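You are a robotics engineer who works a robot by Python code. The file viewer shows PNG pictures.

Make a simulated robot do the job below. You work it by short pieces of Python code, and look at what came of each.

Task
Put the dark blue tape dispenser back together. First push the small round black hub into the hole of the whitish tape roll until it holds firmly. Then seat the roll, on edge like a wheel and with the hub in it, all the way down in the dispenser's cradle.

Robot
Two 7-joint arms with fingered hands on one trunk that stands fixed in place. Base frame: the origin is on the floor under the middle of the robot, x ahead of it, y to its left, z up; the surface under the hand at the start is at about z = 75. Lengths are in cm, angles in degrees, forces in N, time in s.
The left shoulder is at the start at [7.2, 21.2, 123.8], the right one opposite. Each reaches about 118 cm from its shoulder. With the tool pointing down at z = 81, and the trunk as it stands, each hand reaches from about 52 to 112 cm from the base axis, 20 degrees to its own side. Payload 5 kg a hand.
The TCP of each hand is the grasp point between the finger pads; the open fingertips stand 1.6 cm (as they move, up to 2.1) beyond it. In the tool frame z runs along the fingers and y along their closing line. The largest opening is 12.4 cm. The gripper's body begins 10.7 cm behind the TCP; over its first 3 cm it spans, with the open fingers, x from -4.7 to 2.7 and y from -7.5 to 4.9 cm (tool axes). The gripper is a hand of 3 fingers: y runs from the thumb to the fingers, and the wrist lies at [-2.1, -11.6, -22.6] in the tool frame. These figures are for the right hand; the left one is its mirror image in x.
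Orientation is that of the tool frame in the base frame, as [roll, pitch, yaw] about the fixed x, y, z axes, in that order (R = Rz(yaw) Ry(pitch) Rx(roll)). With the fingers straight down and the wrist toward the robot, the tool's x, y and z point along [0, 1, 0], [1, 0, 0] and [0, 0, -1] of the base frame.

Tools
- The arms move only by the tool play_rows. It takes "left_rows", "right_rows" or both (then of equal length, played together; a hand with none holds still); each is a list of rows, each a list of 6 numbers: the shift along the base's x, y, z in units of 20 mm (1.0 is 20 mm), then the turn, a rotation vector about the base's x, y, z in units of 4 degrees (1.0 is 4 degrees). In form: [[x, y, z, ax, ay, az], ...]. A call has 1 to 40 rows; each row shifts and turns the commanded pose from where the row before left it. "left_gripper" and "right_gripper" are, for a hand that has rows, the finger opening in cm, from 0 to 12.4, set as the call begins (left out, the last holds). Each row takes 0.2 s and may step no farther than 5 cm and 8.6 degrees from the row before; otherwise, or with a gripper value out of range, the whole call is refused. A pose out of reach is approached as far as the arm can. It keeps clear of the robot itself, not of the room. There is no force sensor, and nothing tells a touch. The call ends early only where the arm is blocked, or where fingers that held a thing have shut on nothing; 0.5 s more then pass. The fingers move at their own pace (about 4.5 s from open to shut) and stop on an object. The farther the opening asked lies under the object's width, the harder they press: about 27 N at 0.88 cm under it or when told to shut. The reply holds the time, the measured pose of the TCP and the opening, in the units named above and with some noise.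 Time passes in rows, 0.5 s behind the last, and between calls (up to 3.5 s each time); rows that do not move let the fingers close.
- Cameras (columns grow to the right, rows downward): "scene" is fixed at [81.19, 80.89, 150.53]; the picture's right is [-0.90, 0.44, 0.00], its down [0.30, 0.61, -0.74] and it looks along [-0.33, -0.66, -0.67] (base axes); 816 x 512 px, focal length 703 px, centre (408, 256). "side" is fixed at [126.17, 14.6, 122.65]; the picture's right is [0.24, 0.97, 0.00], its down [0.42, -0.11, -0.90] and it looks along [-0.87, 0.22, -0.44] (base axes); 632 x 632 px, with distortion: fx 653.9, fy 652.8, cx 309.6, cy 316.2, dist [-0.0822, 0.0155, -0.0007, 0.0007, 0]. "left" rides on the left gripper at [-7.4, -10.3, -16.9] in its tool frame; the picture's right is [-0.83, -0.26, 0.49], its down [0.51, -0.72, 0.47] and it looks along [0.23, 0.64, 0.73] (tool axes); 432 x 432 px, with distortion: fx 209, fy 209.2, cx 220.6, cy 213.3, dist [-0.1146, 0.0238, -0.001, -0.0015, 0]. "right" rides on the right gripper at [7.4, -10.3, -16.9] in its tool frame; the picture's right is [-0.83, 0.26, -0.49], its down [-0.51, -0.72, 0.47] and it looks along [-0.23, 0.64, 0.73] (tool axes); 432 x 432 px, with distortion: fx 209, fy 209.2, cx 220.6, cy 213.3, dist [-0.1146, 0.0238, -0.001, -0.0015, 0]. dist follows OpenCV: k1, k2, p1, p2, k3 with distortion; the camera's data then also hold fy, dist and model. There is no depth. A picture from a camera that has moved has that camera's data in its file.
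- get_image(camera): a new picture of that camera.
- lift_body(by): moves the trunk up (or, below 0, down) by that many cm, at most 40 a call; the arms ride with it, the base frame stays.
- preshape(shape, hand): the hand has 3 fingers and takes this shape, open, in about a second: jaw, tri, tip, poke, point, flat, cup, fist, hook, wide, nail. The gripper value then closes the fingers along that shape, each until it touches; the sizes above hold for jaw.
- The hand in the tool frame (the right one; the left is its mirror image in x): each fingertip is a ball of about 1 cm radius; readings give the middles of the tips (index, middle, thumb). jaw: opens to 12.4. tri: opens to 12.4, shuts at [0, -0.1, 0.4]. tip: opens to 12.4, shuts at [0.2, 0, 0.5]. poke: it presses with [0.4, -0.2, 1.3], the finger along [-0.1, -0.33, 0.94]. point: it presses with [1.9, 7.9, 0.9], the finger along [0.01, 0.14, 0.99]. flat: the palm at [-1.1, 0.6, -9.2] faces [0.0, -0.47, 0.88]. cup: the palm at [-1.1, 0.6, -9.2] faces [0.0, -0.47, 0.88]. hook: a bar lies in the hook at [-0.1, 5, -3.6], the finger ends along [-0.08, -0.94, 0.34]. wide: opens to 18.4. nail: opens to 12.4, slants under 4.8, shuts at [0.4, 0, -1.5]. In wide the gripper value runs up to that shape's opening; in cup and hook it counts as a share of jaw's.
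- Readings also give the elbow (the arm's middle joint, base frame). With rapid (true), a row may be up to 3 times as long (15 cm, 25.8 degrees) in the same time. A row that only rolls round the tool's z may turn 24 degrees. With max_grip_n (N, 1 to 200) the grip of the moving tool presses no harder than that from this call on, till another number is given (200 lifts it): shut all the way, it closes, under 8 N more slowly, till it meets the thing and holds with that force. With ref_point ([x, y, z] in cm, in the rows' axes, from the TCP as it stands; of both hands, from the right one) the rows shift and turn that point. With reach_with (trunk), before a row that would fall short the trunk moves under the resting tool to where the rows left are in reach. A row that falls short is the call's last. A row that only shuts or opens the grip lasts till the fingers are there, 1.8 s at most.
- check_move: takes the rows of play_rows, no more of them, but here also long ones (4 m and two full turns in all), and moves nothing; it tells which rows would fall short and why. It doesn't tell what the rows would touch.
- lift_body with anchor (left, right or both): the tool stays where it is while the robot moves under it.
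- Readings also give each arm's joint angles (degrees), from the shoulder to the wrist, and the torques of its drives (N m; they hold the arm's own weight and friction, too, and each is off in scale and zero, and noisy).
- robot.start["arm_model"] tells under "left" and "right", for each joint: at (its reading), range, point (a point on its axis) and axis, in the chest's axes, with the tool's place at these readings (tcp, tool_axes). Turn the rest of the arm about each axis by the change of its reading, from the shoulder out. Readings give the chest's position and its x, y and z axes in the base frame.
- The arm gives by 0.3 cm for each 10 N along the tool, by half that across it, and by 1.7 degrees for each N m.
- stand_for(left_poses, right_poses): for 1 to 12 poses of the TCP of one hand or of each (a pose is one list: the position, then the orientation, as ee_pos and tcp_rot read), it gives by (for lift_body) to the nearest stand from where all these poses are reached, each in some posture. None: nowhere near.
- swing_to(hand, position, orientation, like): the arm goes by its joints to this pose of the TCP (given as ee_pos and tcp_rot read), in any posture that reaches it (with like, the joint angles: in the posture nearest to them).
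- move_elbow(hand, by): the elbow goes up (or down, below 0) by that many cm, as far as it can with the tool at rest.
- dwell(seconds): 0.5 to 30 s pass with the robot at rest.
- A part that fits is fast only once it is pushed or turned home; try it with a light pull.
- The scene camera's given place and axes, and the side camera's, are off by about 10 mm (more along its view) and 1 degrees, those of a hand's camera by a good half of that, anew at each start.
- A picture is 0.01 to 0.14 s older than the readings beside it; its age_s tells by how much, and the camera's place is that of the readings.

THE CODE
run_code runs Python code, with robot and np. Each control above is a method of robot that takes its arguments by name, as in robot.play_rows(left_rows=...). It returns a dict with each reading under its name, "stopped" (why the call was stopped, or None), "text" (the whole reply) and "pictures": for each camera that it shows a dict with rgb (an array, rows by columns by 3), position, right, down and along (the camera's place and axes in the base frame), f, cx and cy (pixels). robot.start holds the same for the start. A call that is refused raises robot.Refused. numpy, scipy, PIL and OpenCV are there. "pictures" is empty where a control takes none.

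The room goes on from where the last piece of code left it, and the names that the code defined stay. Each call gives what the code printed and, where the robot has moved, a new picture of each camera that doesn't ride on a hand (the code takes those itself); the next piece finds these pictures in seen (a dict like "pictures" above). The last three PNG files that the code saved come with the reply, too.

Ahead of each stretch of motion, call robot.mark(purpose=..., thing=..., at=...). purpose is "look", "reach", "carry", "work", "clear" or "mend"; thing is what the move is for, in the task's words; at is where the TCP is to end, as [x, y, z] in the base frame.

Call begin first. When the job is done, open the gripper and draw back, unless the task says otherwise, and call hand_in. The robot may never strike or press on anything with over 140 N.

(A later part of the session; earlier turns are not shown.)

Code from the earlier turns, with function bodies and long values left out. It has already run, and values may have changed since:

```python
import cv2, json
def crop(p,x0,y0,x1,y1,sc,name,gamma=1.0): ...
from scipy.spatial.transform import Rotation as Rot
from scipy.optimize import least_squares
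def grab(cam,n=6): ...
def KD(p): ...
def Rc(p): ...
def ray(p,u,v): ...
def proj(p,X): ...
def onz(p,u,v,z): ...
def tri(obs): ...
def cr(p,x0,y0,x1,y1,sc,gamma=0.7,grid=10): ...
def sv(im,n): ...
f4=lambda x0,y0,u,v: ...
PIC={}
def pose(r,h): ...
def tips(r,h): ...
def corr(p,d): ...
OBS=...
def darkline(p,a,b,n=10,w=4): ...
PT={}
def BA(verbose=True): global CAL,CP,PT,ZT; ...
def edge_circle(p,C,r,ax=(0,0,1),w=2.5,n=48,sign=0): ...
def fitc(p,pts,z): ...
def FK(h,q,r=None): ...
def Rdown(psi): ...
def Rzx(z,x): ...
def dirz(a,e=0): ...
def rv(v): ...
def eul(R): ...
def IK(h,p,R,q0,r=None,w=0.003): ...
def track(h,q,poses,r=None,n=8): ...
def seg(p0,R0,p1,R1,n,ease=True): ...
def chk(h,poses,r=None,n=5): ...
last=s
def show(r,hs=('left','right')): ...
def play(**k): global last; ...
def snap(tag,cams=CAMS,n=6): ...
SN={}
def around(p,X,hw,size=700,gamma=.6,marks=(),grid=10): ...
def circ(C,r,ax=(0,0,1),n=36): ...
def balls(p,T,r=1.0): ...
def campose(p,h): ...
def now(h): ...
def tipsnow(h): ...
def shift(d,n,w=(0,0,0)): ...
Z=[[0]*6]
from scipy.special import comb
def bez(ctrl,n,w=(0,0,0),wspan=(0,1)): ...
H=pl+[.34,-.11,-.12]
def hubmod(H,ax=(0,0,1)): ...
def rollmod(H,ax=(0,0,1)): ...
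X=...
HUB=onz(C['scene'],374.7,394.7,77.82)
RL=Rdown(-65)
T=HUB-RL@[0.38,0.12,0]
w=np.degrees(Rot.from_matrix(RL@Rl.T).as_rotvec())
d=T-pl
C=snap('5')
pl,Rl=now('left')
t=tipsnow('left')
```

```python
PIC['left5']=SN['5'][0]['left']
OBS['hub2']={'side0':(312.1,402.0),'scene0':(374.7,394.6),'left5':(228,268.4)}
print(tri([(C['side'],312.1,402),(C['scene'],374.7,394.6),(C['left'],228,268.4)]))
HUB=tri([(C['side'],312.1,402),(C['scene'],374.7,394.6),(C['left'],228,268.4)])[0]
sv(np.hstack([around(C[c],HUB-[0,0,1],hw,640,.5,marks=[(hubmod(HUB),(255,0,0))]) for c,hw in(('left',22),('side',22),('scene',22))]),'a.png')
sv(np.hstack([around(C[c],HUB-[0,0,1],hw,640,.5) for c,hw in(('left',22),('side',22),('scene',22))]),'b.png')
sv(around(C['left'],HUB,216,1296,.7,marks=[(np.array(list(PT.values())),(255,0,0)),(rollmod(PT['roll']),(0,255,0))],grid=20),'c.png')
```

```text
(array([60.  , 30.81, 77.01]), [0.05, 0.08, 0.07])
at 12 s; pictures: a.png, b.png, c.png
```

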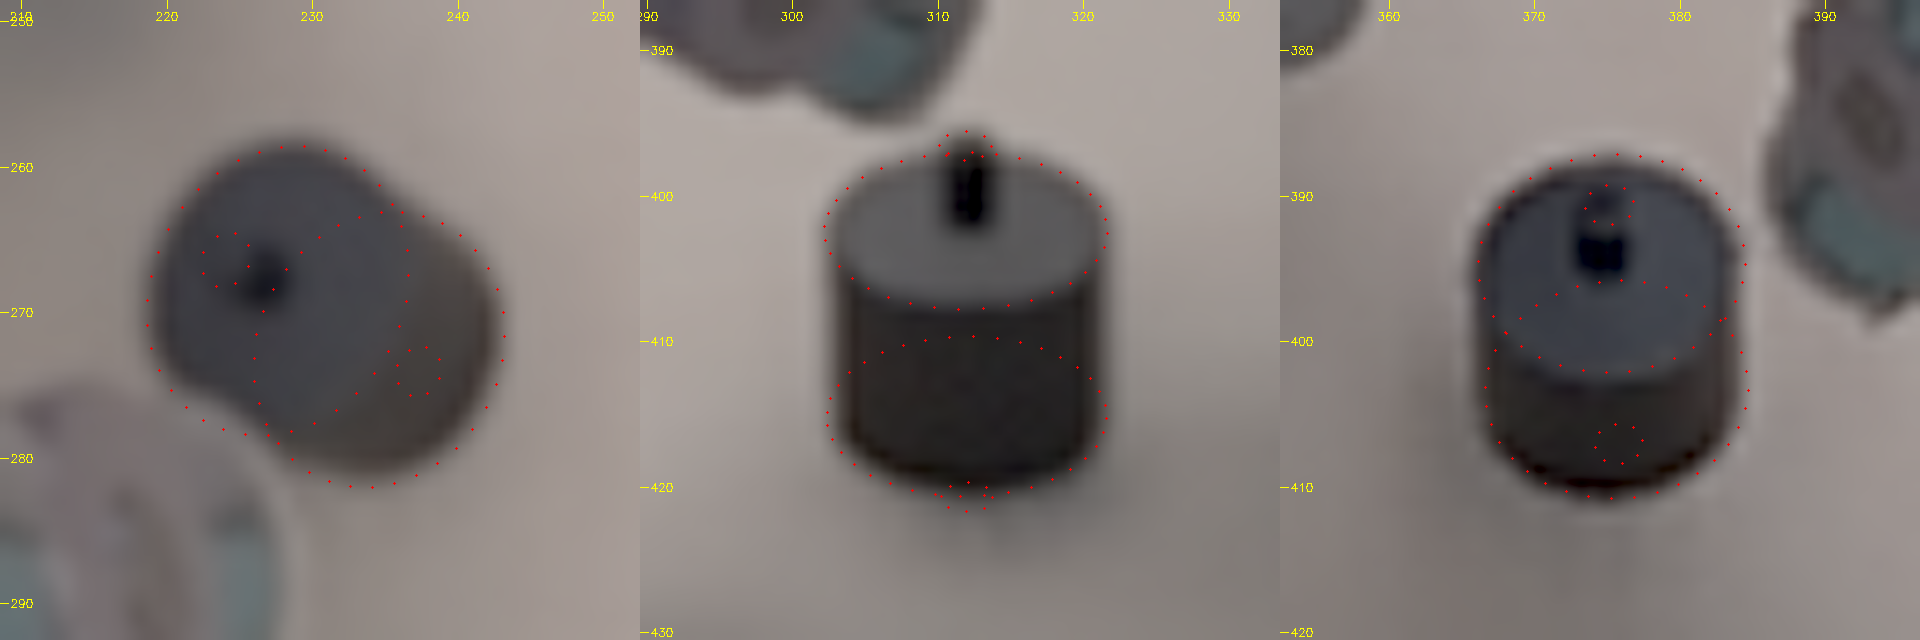

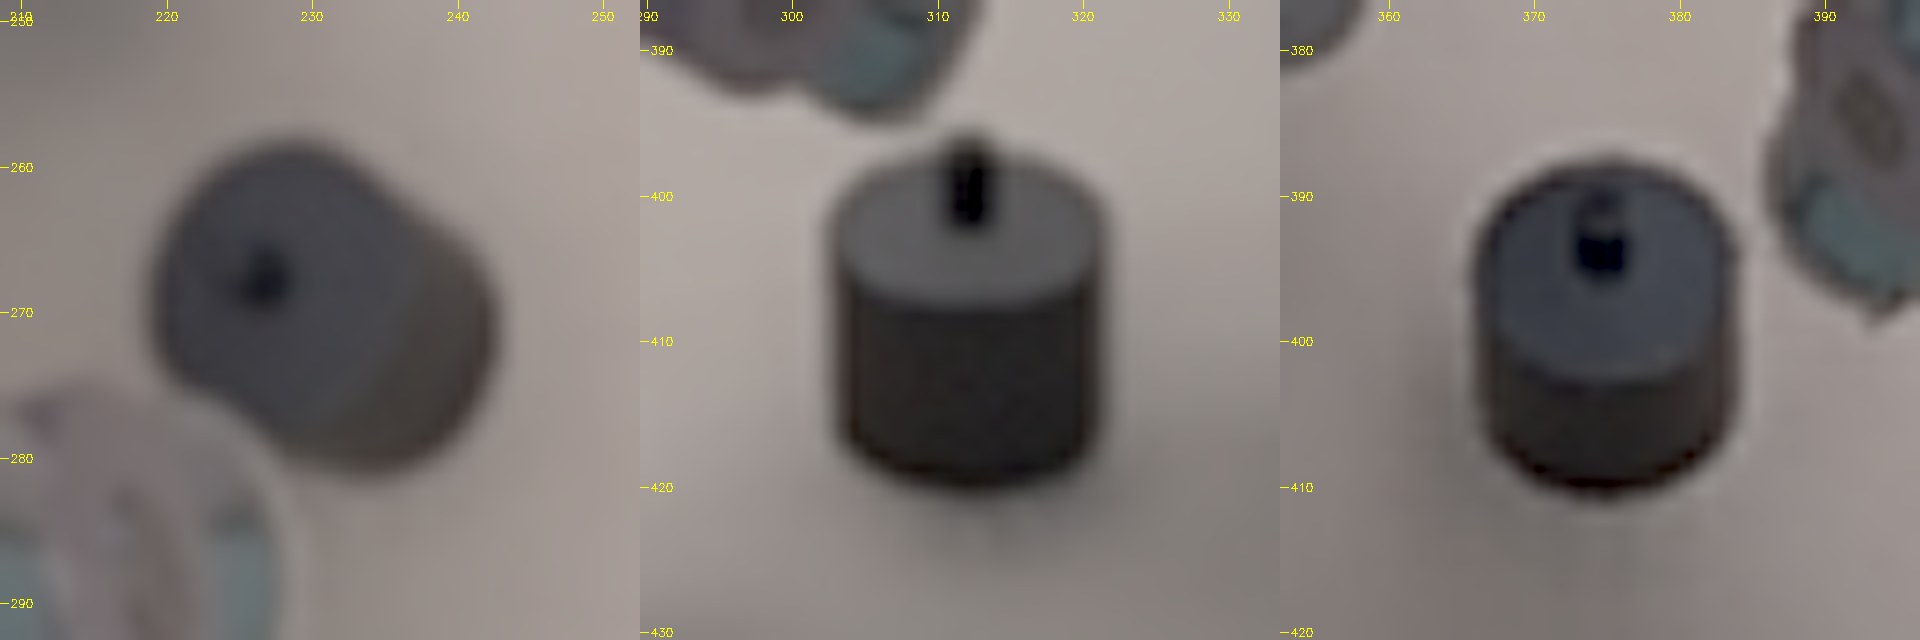

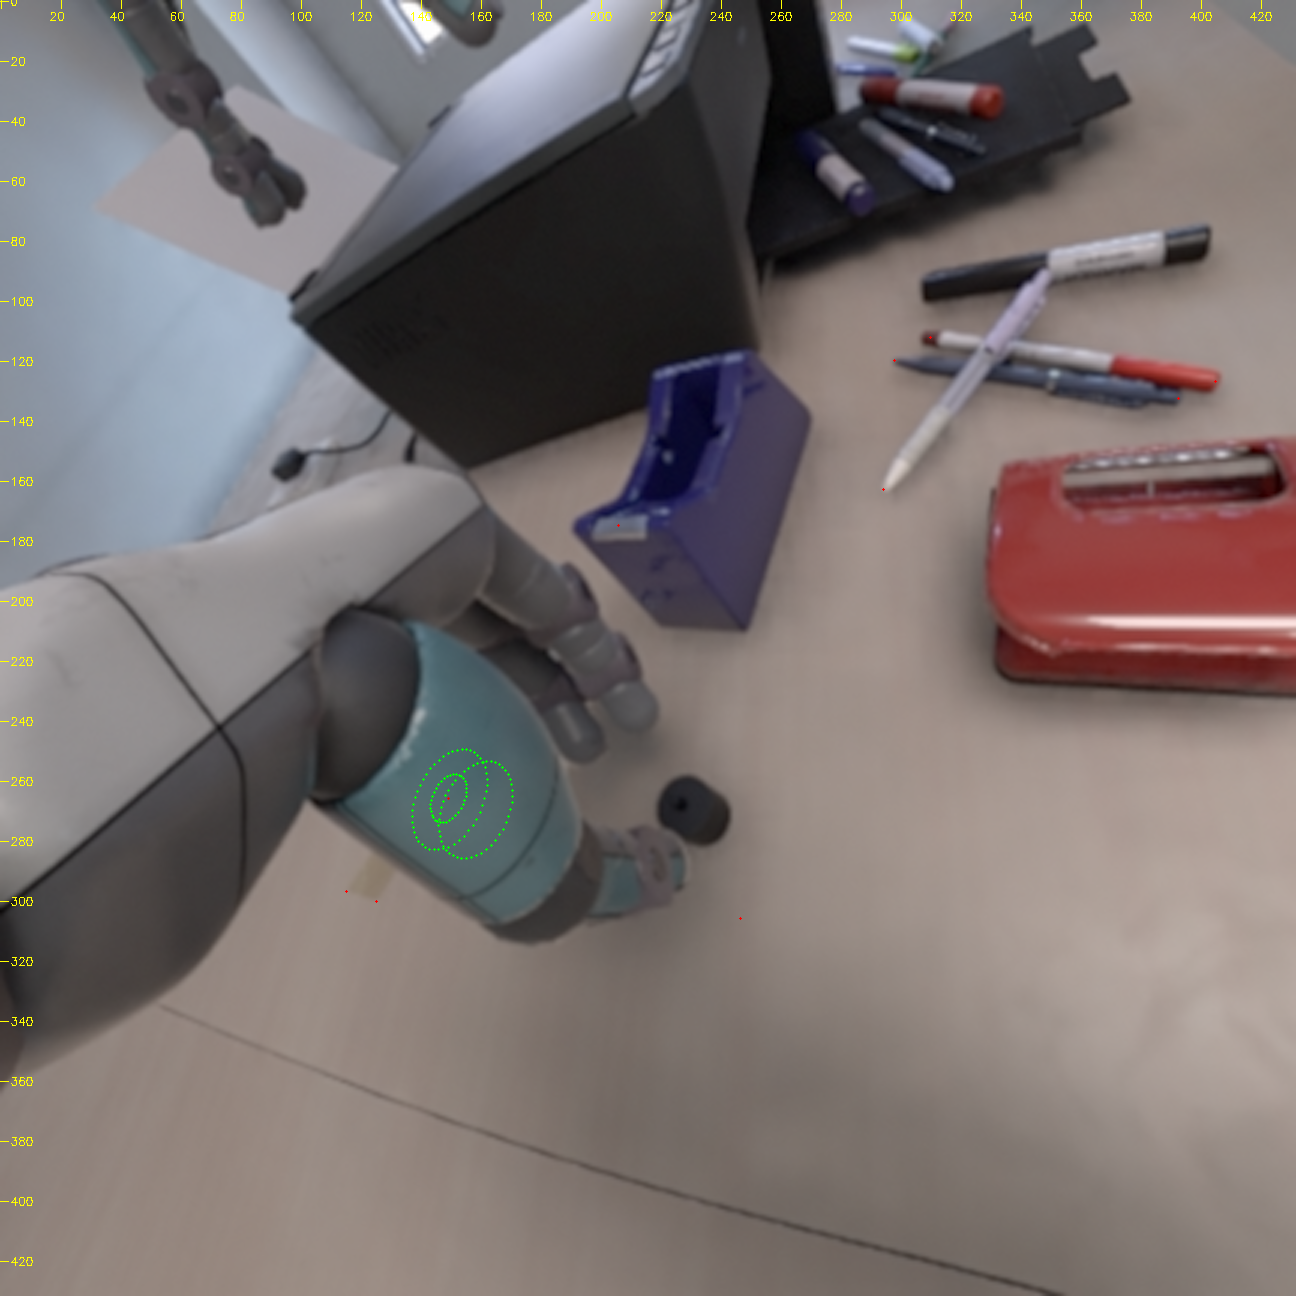

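```python
RL=Rdown(-65)@rv([-2,0,0])
T=HUB-RL@[0.40,0.10,0];T[2]=76.85;print(T)
pl,Rl=now('left');w=np.degrees(Rot.from_matrix(RL@Rl.T).as_rotvec());d=T-pl
r=play(left_rows=bez([[0,0,0],d*[1,1,0.4],d],7,w),left_gripper=2.9)
C=snap('6');pl,Rl=now('left');print(pl,eul(Rl));t=tipsnow('left');print(t,np.linalg.norm((t-HUB)[:,:2],axis=1))
sv(np.hstack([around(C[c],HUB,hw,640,marks=[(hubmod(HUB),(255,0,0)),(balls(C[c],t),(0,255,0))]) for c,hw in(('left',35),('side',35),('scene',30))]),'a.png')
```

```text
[59.6  30.73 76.85]
t 13.3 stopped None chest [5.48, 0.04, 124.81]
left [59.59, 30.74, 77.01] [178.1, -0.2, 25.0] w 2.98 [[-0.9, 2.39, 0.53], [1.63, 2.43, 0.41], [0.0, -2.61, 0.24]] 
   q [33.9, 45.6, -8.2, 109.4, 75.0, -76.0, -45.2] elb [14.87, 55.03, 90.81] 
   tq [30.02, 36.62, 15.75, 11.59, 0.13, 1.22, 0.38]
[59.49 30.83 76.93] [178.12  -0.12  24.92]
[[59.69 28.27 76.48]
 [62.   29.3  76.61]
 [58.39 33.19 76.61]] [2.56 2.5  2.87]
at 13 s; pictures: scene, side, a.png
```

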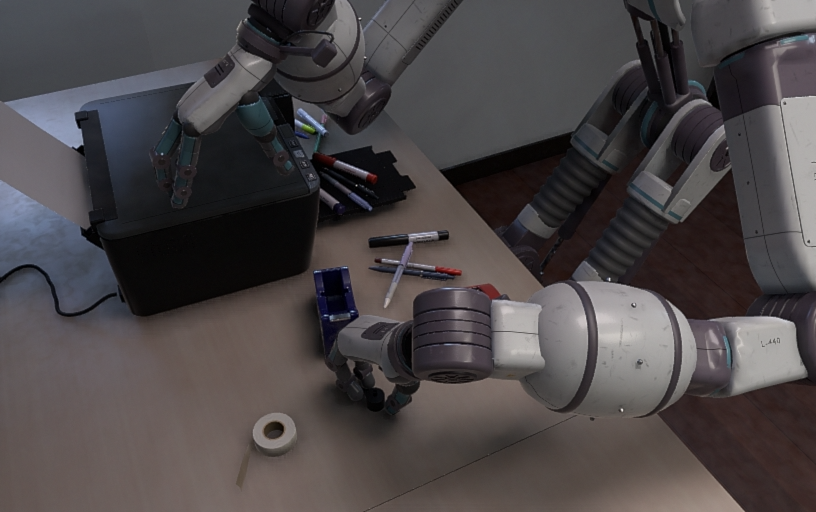

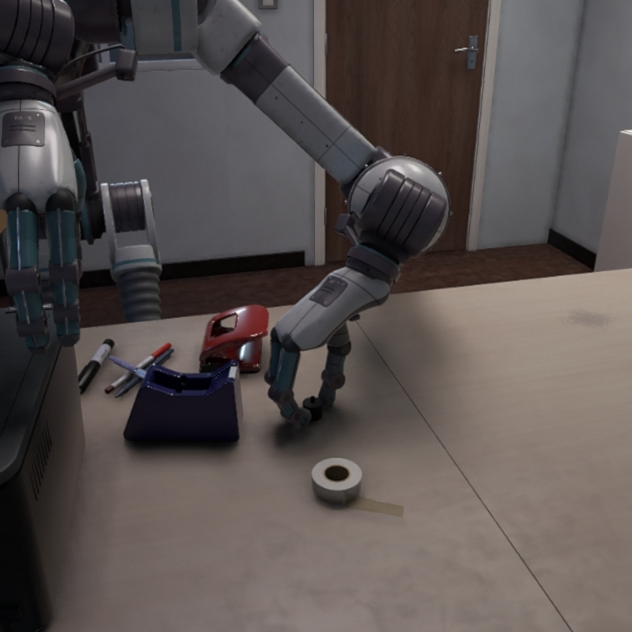

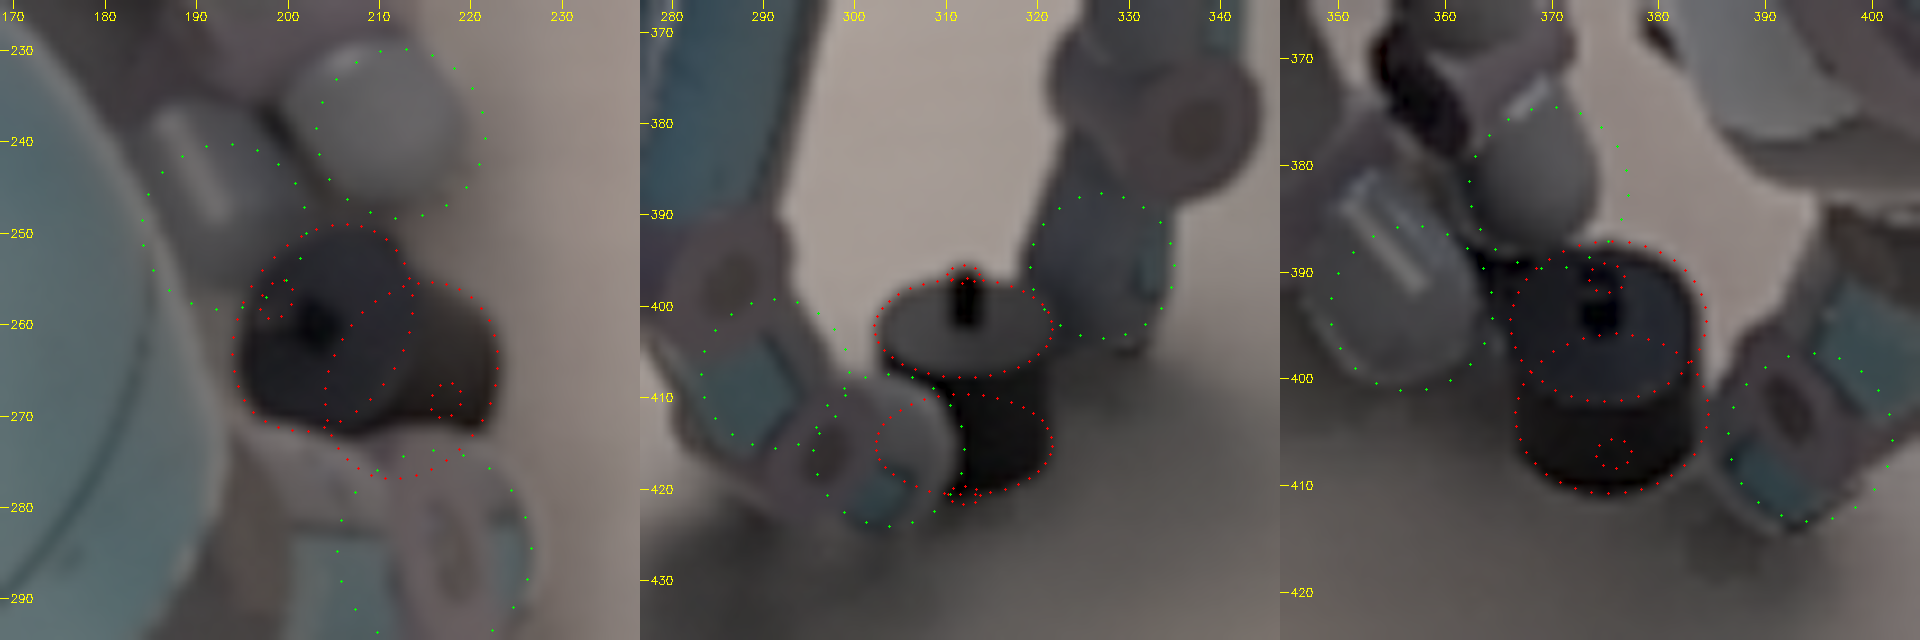

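```python
r=play(left_rows=[[.04,-.05,-.11,0,0,0]]+Z*3,left_gripper=1.25)
C=snap('7');pl,Rl=now('left');print(pl,eul(Rl));t=tipsnow('left');print(t,np.linalg.norm((t-HUB)[:,:2],axis=1))
sv(np.hstack([around(C[c],HUB,hw,640,marks=[(hubmod(HUB),(255,0,0)),(balls(C[c],t),(0,255,0))]) for c,hw in(('left',30),('side',30),('scene',30))]),'a.png')
```

```text
t 14.5 stopped None chest [5.47, 0.03, 124.81]
left [59.81, 30.57, 76.76] [178.1, -0.2, 25.0] w 2.02 [[-0.79, 1.65, 0.37], [1.57, 1.82, 0.5], [-0.07, -1.8, 0.33]] 
   q [34.0, 45.5, -8.4, 109.1, 74.8, -75.8, -45.3] elb [15.02, 54.88, 90.47] 
   tq [28.22, 34.57, 14.43, 11.69, 0.14, 1.28, 0.16]
[59.64 30.65 76.69] [178.16  -0.18  24.93]
[[59.62 28.81 76.37]
 [61.84 29.64 76.26]
 [58.82 32.24 76.31]] [2.04 2.17 1.85]
at 15 s; pictures: scene, side, a.png
```

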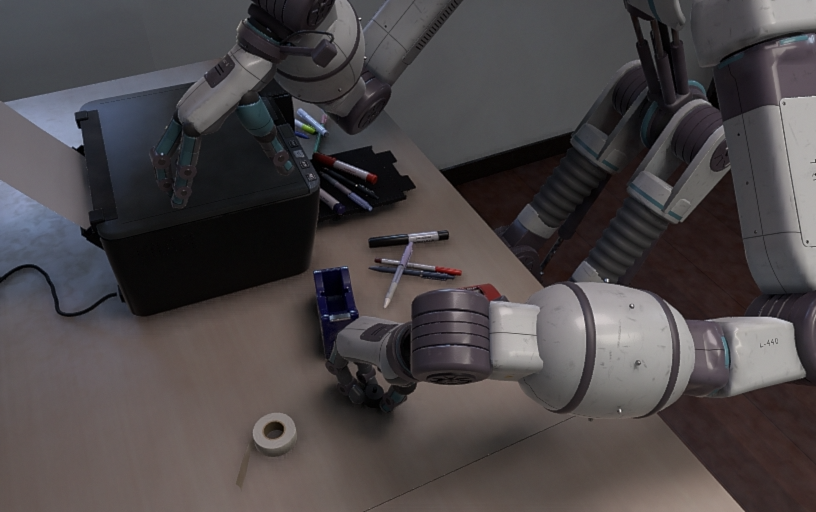

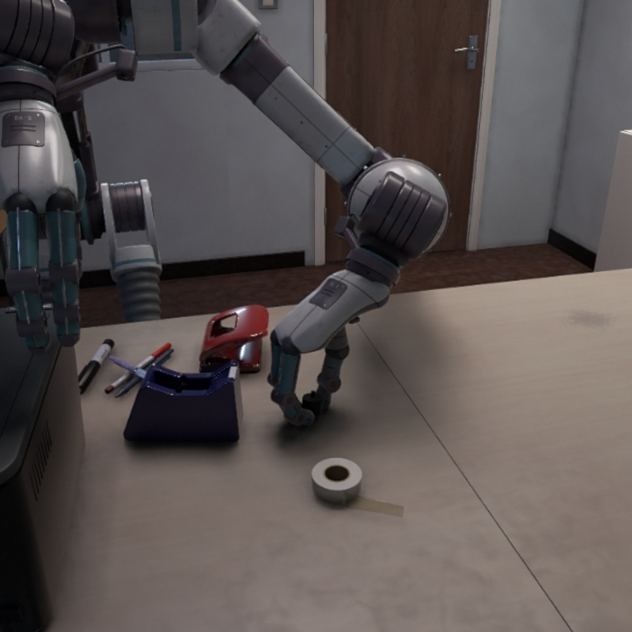

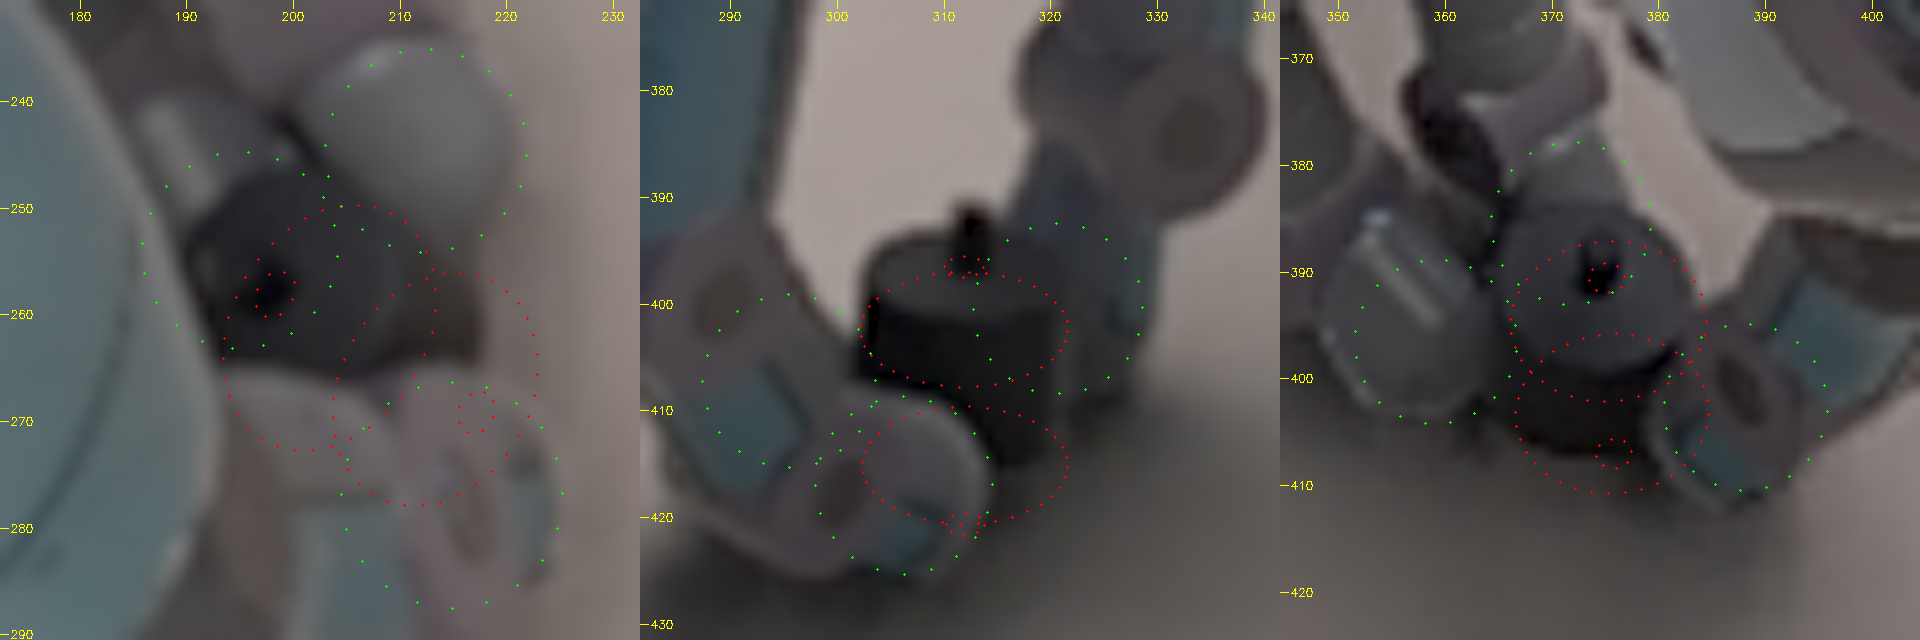

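```python
C=snap('7',n=12)
sv(np.hstack([around(C[c],HUB+[0,0,.4],hw,640,.45) for c,hw in(('left',20),('side',20),('scene',20))]),'a.png')
H,e=tri([(C['side'],312.2,396.8),(C['scene'],374.5,391),(C['left'],199.3,258)]);print(H,e)
sv(np.hstack([around(C[c],HUB+[0,0,.4],hw,640,.45,marks=[(hubmod(H),(255,0,0))]) for c,hw in(('left',20),('side',20),('scene',20))]),'b.png')
print(robot.check_move(left_rows=Z)['text'])
```

```text
[60.02 30.8  77.79] [0.06, 0.07, 0.07]
every row is in reach
left fingertips at the last pose, as now bent (base frame): [[59.8, 28.8, 76.3], [62.1, 29.5, 76.3], [59.1, 32.3, 76.3]]
at 15 s; pictures: scene, side, a.png, b.png
```

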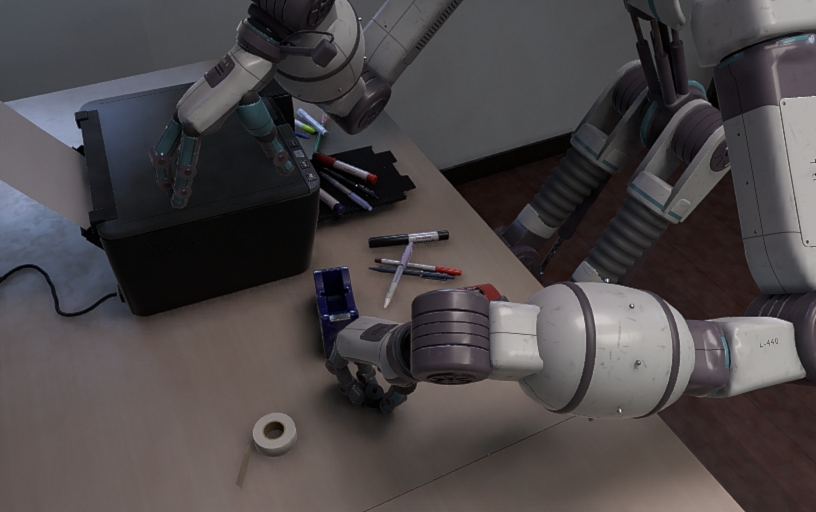

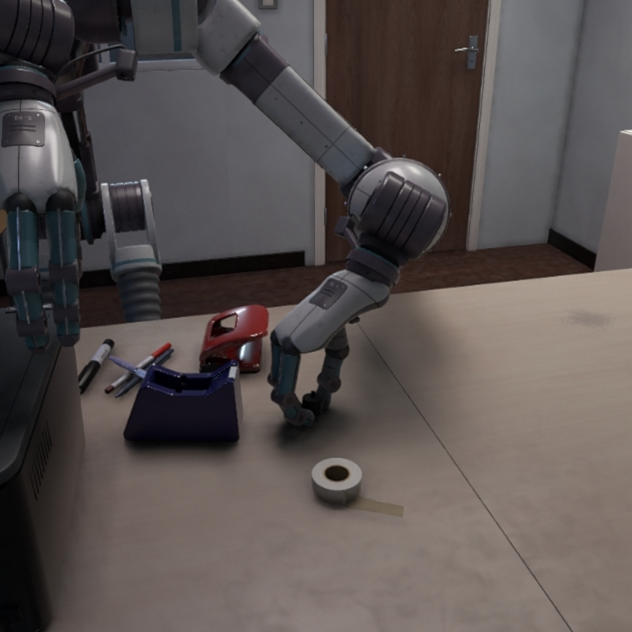

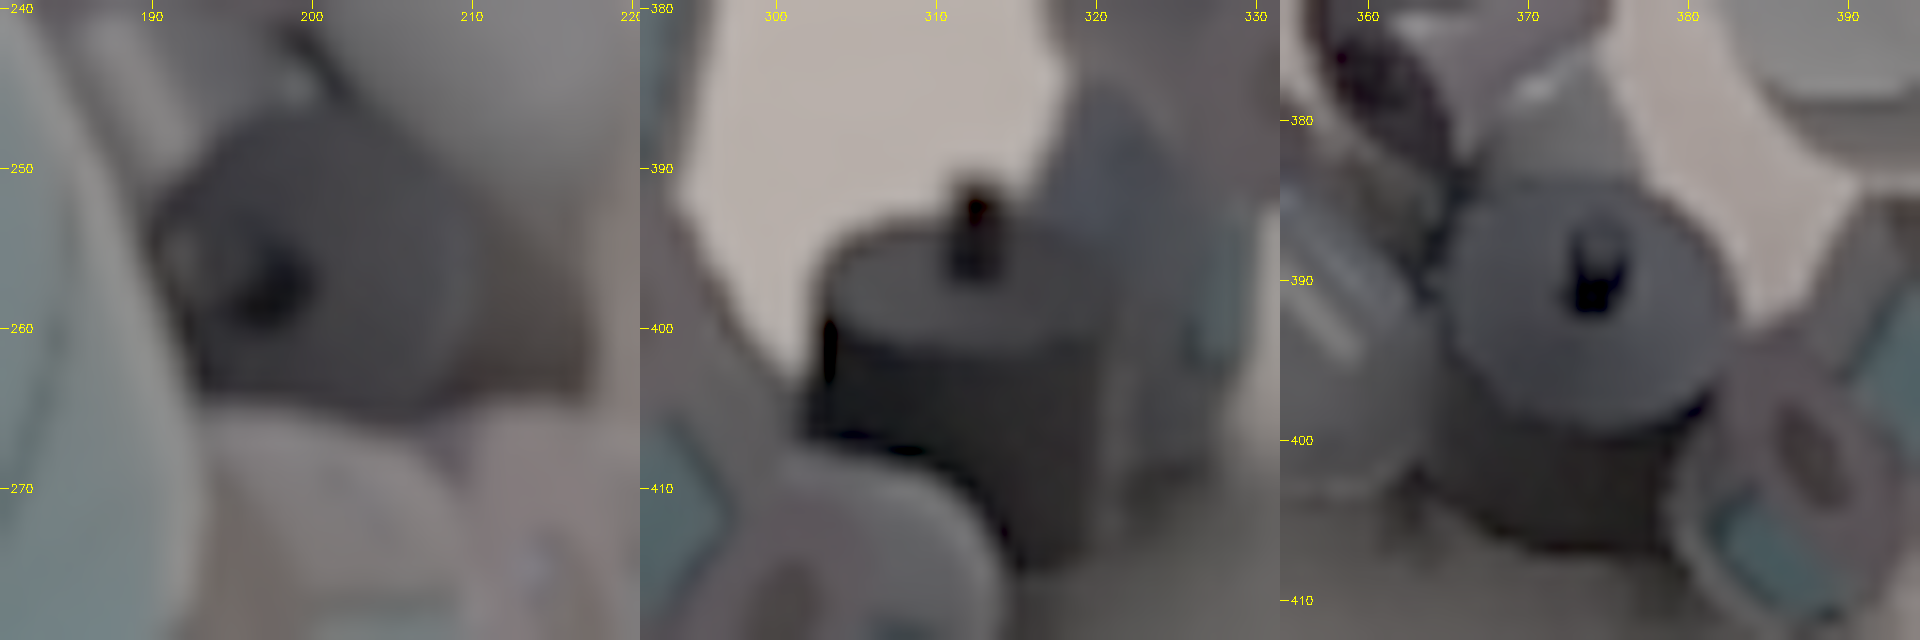

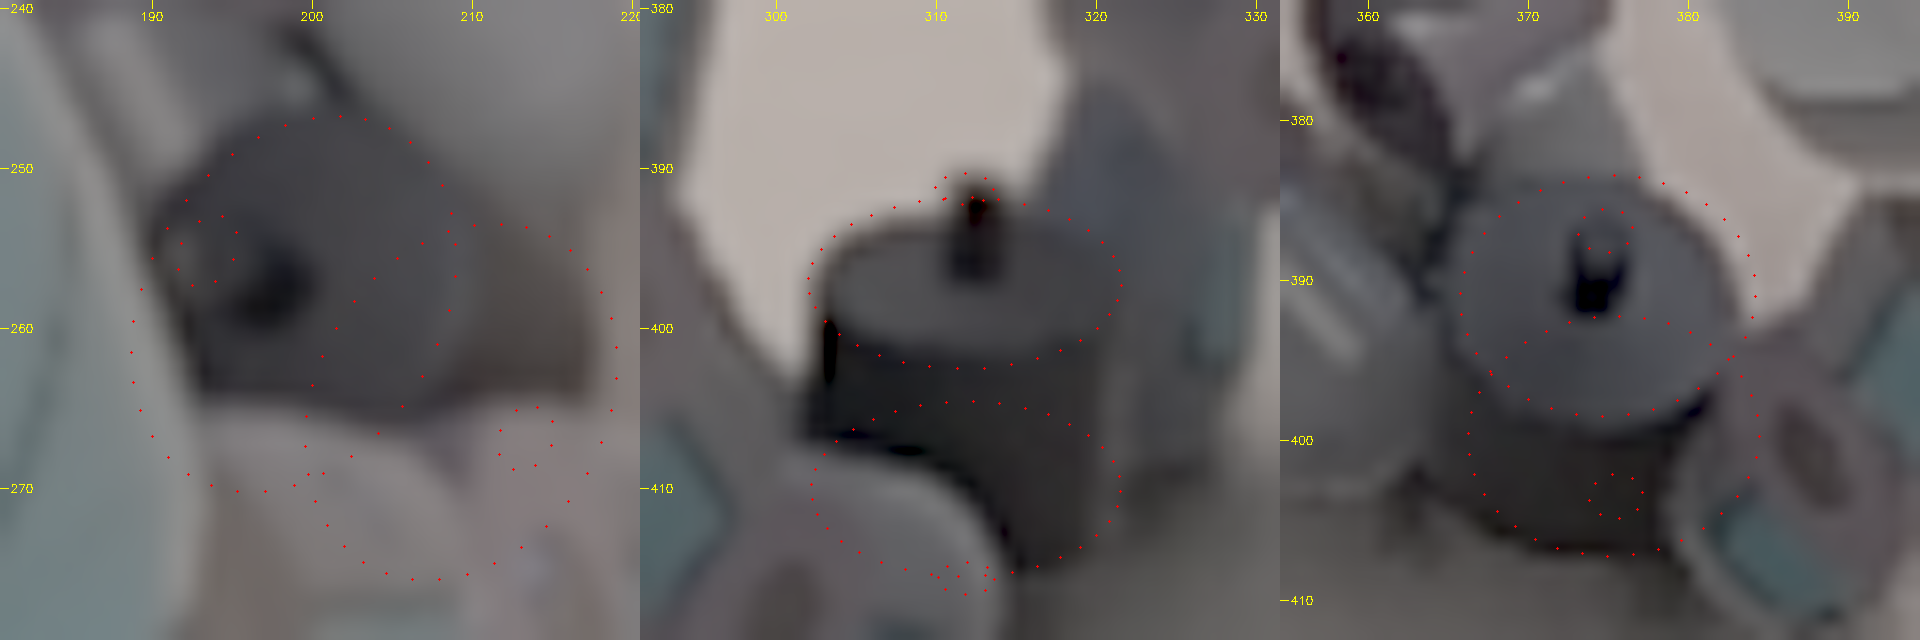

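```python
def dpoly(P,Q):
    A=P;B=np.roll(P,-1,0);out=[]
    hull=P.astype(np.float32).reshape(-1,1,2)
    for q in np.atleast_2d(Q):
        t=np.clip(((q-A)*(B-A)).sum(1)/(((B-A)**2).sum(1)+1e-12),0,1);dd=np.linalg.norm(A+t[:,None]*(B-A)-q,axis=1).min()
        out.append(dd*(-1 if cv2.pointPolygonTest(hull,(float(q[0]),float(q[1])),False)>0 else 1))
    return np.array(out)
from scipy.spatial import ConvexHull
RH=1.17
def fithub(C,obs,H0,ax0=(0,0,1)):
    cs=list(obs)
    def un(x):
        a=rv(x[3:6])@np.array(ax0,float);return x[:3],a
    def res(x):
        H,a=un(x);r=[x[3:6]/30,x[6:]/.5]
        for i,c in enumerate(cs):
            o=x[6+2*i:8+2*i];p=C[c];top=proj(p,circ(H,RH,a,72))+o;bot=proj(p,circ(H-1.9*a,RH,a,72))+o;al=np.vstack([top,bot]);al=al[ConvexHull(al).vertices]
            for k,v in obs[c].items():
                if k=='c':r.append((proj(p,H)[0]+o-v)/.3)
                if k=='pin':r.append((proj(p,H+.8*a)[0]+o-v)/.35)
                if k=='top':r.append(dpoly(top,np.array(v))/.3)
                if k=='sil':r.append(dpoly(al,np.array(v))/.3)
        return np.concatenate(r)
    so=least_squares(res,np.r_[H0,np.zeros(3+2*len(cs))],diff_step=None,x_scale=1.0);H,a=un(so.x)
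    print('hub top',H,'axis',a.round(3).tolist(),'tilt %.1f'%np.degrees(np.arccos(a@np.array(ax0))),'rms %.2f'%np.sqrt(np.mean(so.fun**2)),so.x[6:]);return H,a
H,a=fithub(C,{'side':{'c':(312.2,397),'pin':(312.5,391.3),'top':[(312,401.5),(307,393.4),(302.3,397),(317,393.4)],'sil':[(302.1,399),(301.5,405.5),(320.2,410),(316.5,415.3)]},
'scene':{'c':(374,391.2),'pin':(374.2,387.2),'top':[(375,399.3),(372,383.5),(383.2,391),(380.5,386),(365,391)],'sil':[(374,407.3),(367,405)]},
'left':{'c':(199.3,258),'pin':(193.5,255.3),'top':[(210,257),(200,246.3),(193,250)],'sil':[(217.5,262)]}},H)
print('pin tip',H-2.7*a,'grip centre',H-1.48*a)
```

```text
hub top [60.07 30.76 77.77] axis [-0.089, 0.091, 0.992] tilt 7.3 rms 1.02 [ 0.25 -0.34 -0.49  0.24  0.38 -0.16]
pin tip [60.31 30.51 75.09] grip centre [60.2  30.63 76.3 ]
at 15 s; pictures: none, as the robot has not moved
```

```python
pin=H-2.7*a;pl,Rl=now('left');k=np.cross(a,[0,0,1]);k/=np.linalg.norm(k);w=4*k
robot.mark(purpose='mend',thing='black hub',at=[59.8,30.5,77.5])
r=play(left_rows=shift([0,0,0],2,w),ref_point=list(pin-pl))
r=play(left_rows=Z*2,left_gripper=2.6)
C=snap('8');pl,Rl=now('left');print(pl,eul(Rl));t=tipsnow('left');print(t)
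H=pin+[0,0,2.72]
sv(np.hstack([around(C[c],H-[0,0,.4],hw,640,.45,marks=[(hubmod(H),(255,0,0))]) for c,hw in(('left',25),('side',25),('scene',25))]),'b.png')
```

```text
t 15.3 stopped None chest [5.47, 0.03, 124.81]
left [60.0, 30.58, 76.74] [-178.3, 1.1, 25.1] w 1.96 [[-0.79, 1.57, 0.45], [1.57, 1.82, 0.5], [-0.07, -1.8, 0.33]] 
   q [36.8, 45.7, -11.0, 108.7, 73.0, -78.7, -42.4] elb [15.92, 54.85, 90.91] 
   tq [31.22, 34.54, 16.28, 11.97, 0.12, 1.06, 0.05]
t 17.0 stopped None chest [5.48, 0.03, 124.81]
left [60.02, 30.57, 76.74] [-178.3, 1.2, 25.1] w 2.43 [[-0.96, 2.18, 0.43], [1.43, 2.27, 0.48], [0.12, -2.42, 0.37]] 
   q [36.8, 45.7, -11.1, 108.6, 73.0, -78.8, -42.4] elb [15.92, 54.85, 90.91] 
   tq [32.19, 34.49, 14.91, 12.14, 0.15, 1.01, 0.28]
[59.76 30.57 76.66] [-178.28    1.32   25.04]
[[59.8  28.19 76.19]
 [62.   29.12 76.08]
 [58.84 32.82 76.36]]
at 17 s; pictures: scene, side, b.png
```

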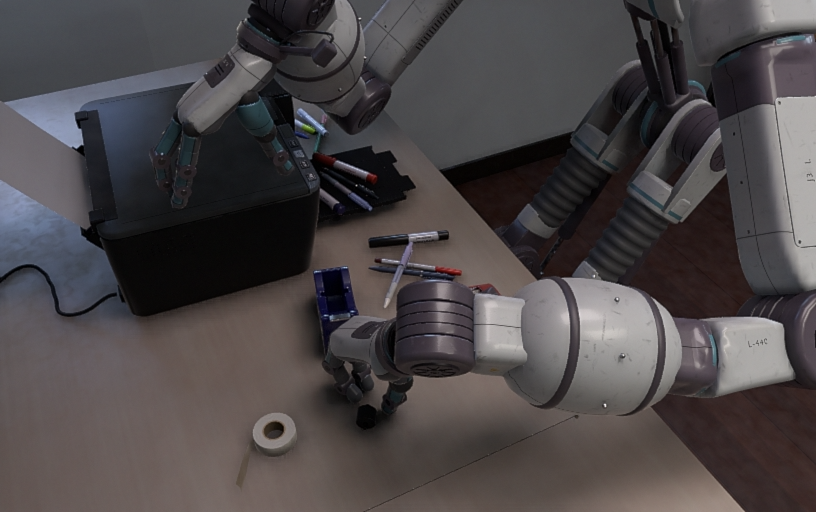

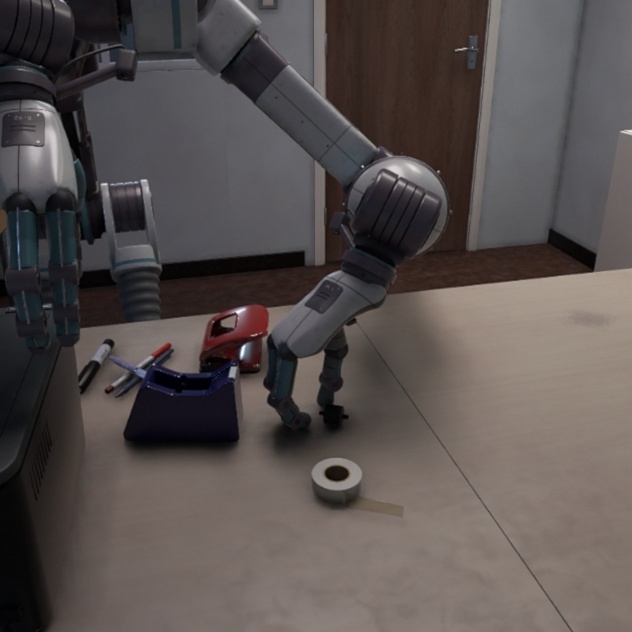

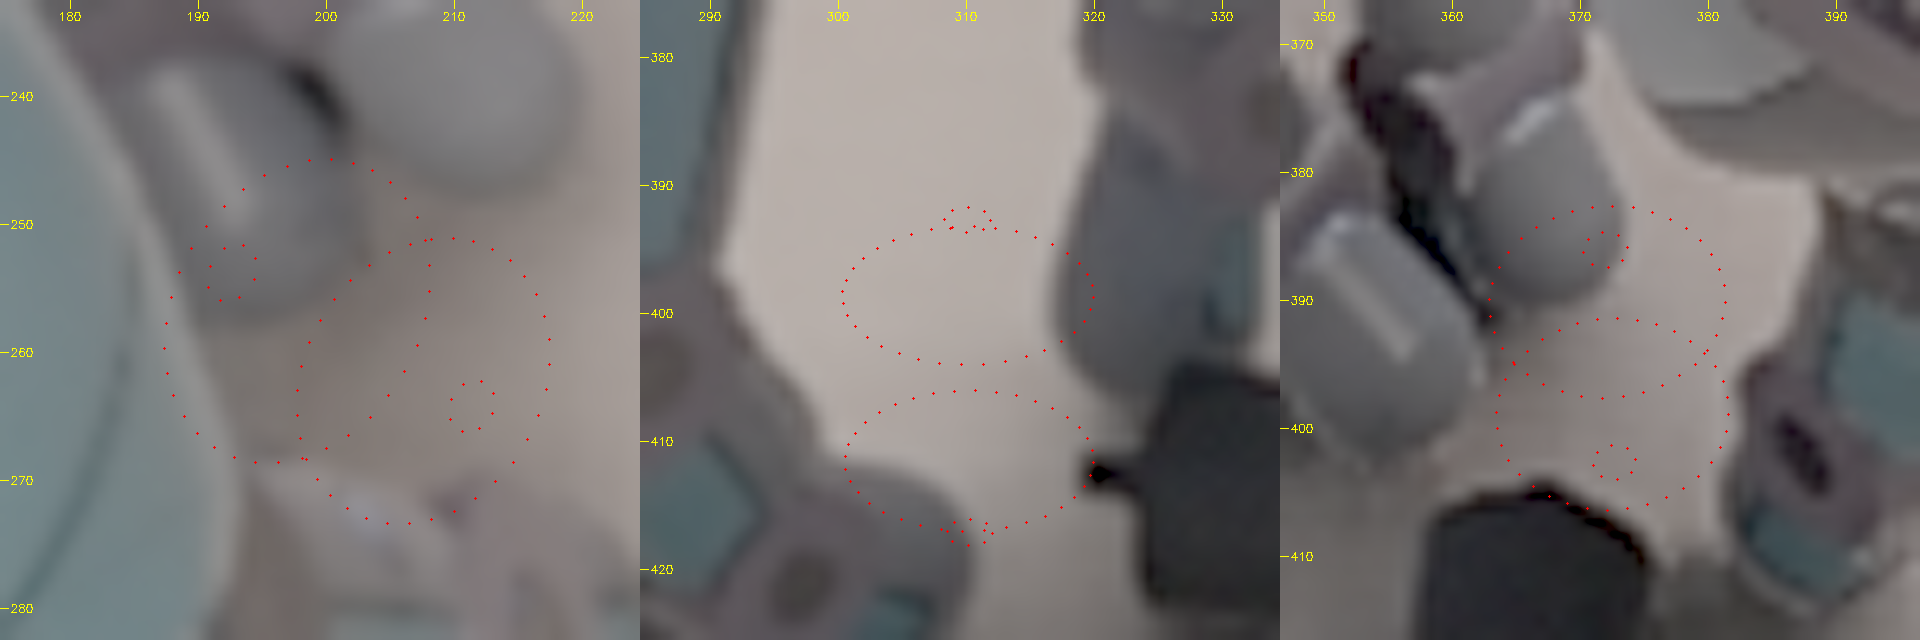

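```python
C=snap('8',n=10)
X,e=tri([(C['side'],333.5,414),(C['scene'],366.5,416.5)]);print(X,e)
sv(np.hstack([around(C[c],X,hw,640,.45) for c,hw in(('left',30),('side',22),('scene',22))]),'a.png')
Rp=Rdown(-30)@rv([0,-45,0]);Ri=Rdown(-80)@rv([0,45,0]);print(Rp,Ri)
LP=[(X+[2,4,7],Rp),(X,Rp),(X+[4,0,8],Rdown(-50)),((73.7,30.1,82),Ri),((73.7,30.1,78.5),Ri)]
track('left',last['left_joint angles'],LP,last);chk('left',LP,last)
```

```text
[62.24 32.98 76.37] [0.03, 0.03]
[[ 0.35  0.87 -0.35]
 [ 0.61 -0.5  -0.61]
 [-0.71  0.   -0.71]] [[ 0.7   0.17  0.7 ]
 [ 0.12 -0.98  0.12]
 [ 0.71  0.   -0.71]]
left [64.24 36.98 83.37] [ 42.  43.   0.  87.  96. -85. -12.] err 0.00 elbow [19. 54. 91.] wrist [63. 58. 98.]
left [62.24 32.98 76.37] [ 37.  39.  -1.  88.  93. -81. -15.] err 0.00 elbow [17. 51. 88.] wrist [61. 54. 91.]
left [66.24 32.98 84.37] [ 44.  47. -10. 108.  70. -78. -27.] err 0.00 elbow [20. 56. 93.] wrist [ 60.  43. 107.]
left [73.7 30.1 82. ] [ 38.  46. -15. 110.  62. -49. -74.] err 0.00 elbow [17. 55. 91.] wrist [57. 39. 99.]
left [73.7 30.1 78.5] [ 37.  45. -16. 108.  62. -46. -77.] err 0.00 elbow [16. 54. 90.] wrist [57. 39. 96.]
every row is in reach
left fingertips at the last pose, as now bent (base frame): [[73.7, 27.8, 77.5], [75.4, 28.1, 79.2], [73.5, 32.4, 78.3]]
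at 17 s; pictures: scene, side, a.png
```

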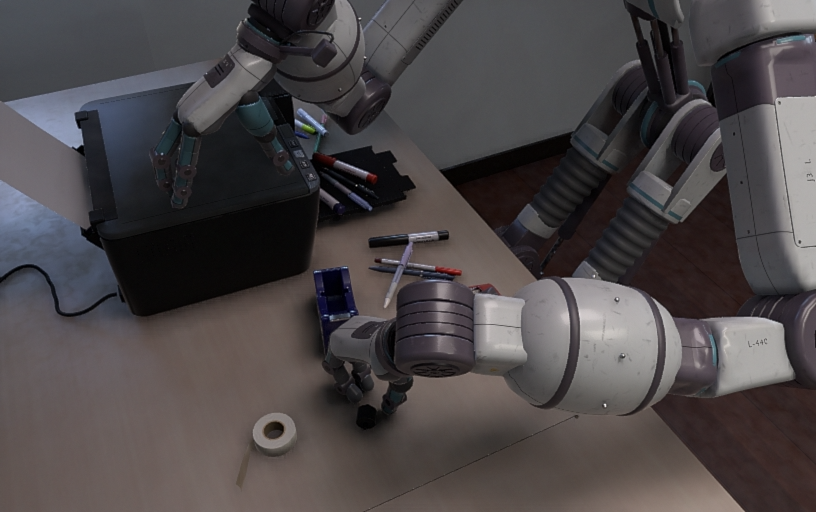

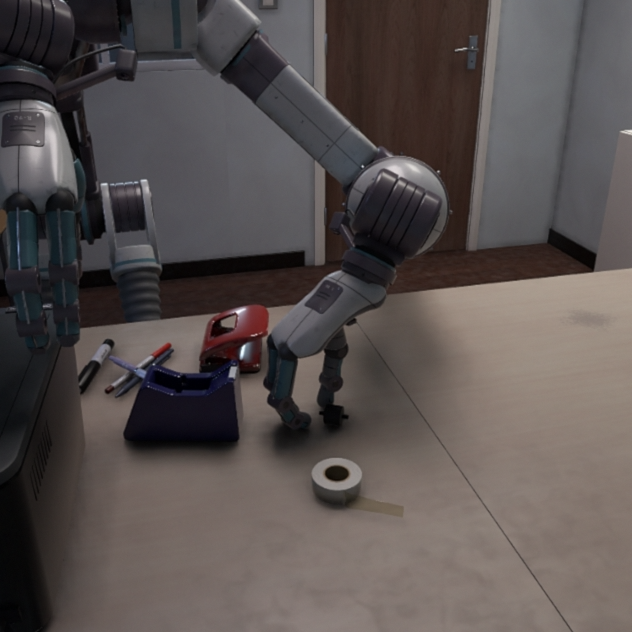

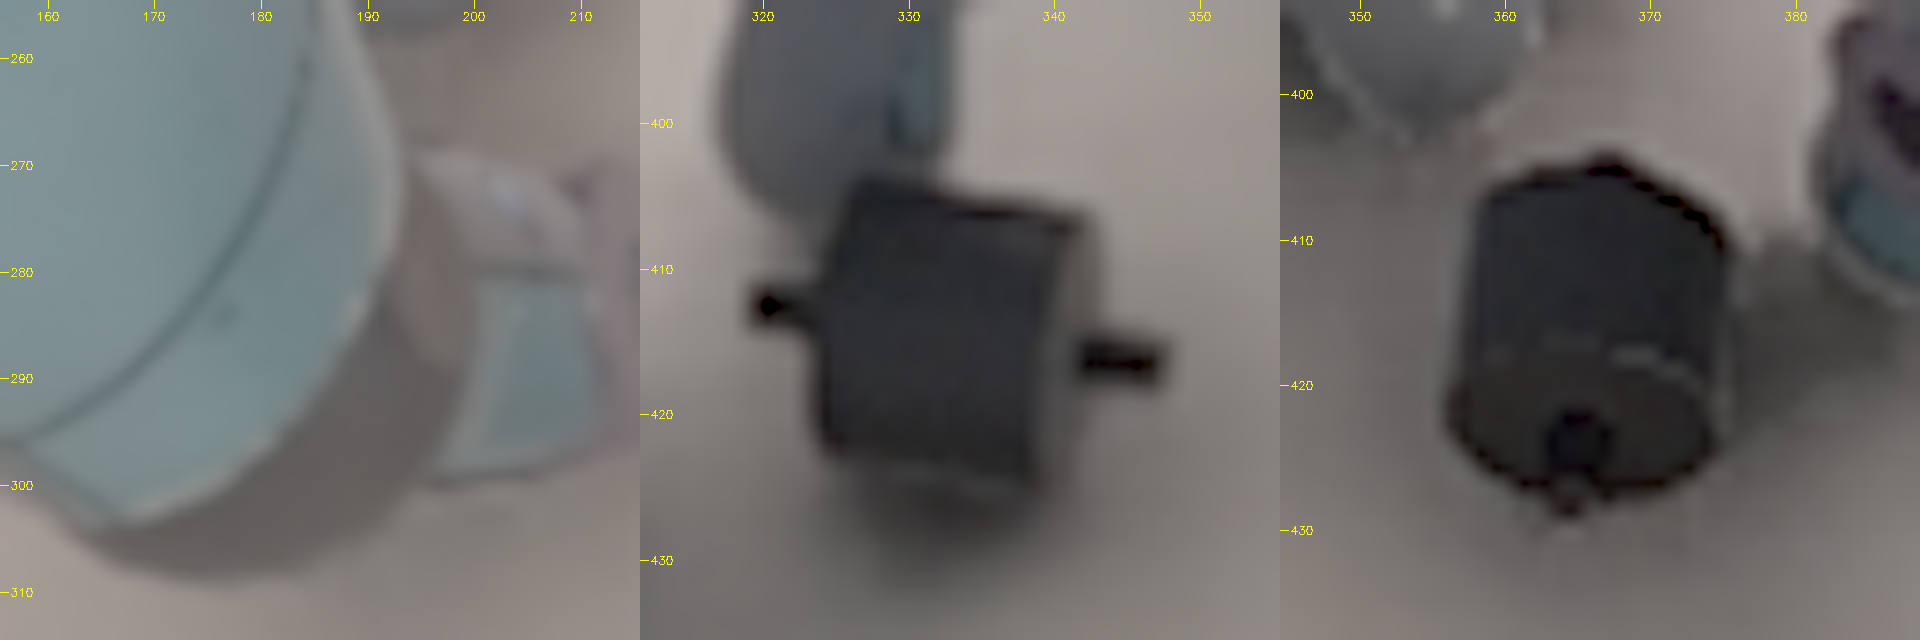

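```python
A=tri([(C['side'],319.2,412.4),(C['scene'],367.2,404.8)])[0];B=tri([(C['side'],347.6,416.6),(C['scene'],364.5,427.8)])[0]
print(A,B,np.linalg.norm(B-A),np.degrees(np.arctan2(*(B-A)[1::-1])))
az=np.degrees(np.arctan2(*(B-A)[1::-1]));HC=(A+B)/2
Rp=Rdown(az-90)@rv([0,-45,0])
pl,Rl=now('left');T=HC+[2,4,7.5];d=T-pl;w=np.degrees(Rot.from_matrix(Rp@Rl.T).as_rotvec())
robot.mark(purpose='mend',thing='black hub',at=list(HC.round(1)))
r=play(left_rows=bez([[0,0,0],[0,0,6],[d[0]*.3,d[1]*.3,7],d],13,w,(.2,1)))
last=robot.preshape(shape='tip',hand='left');show(last,['left'])
C=snap('9');pl,Rl=now('left');t=tipsnow('left')
sv(np.hstack([around(C[c],pl-Rl[:,2]*2,hw,640,.6,marks=[(balls(C[c],t),(0,255,0))],grid=20) for c,hw in(('left',120),('side',120),('scene',120))]),'b.png')
```

```text
[61.43 31.38 76.36] [63.18 34.46 76.39] 3.5457279502315515 60.57316664754611
t 20.1 stopped None chest [5.47, 0.04, 124.82]
left [64.57, 37.0, 83.99] [-180.0, 45.1, 60.6] w 2.43 [[-0.96, 2.18, 0.43], [1.43, 2.27, 0.48], [0.05, -2.27, 0.38]] 
   q [41.9, 42.6, 0.9, 87.3, 95.2, -85.5, -11.6] elb [19.5, 53.53, 90.89] 
   tq [37.13, 42.24, 13.61, 12.99, 0.66, 0.86, -0.03]
t 21.0 stopped None chest [5.48, 0.03, 124.82]
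left [64.59, 37.0, 84.0] [179.8, 45.1, 60.5] w 12.13 [[0.07, 6.87, 0.38], [1.29, -0.38, -5.36], [-0.04, -7.07, 0.23]] 
   q [41.9, 42.6, 0.9, 87.4, 95.2, -85.5, -11.6] elb [19.5, 53.53, 90.89] 
   tq [36.83, 41.44, 13.74, 11.78, 0.77, 0.8, 0.07]
at 21 s; pictures: scene, side, b.png
```

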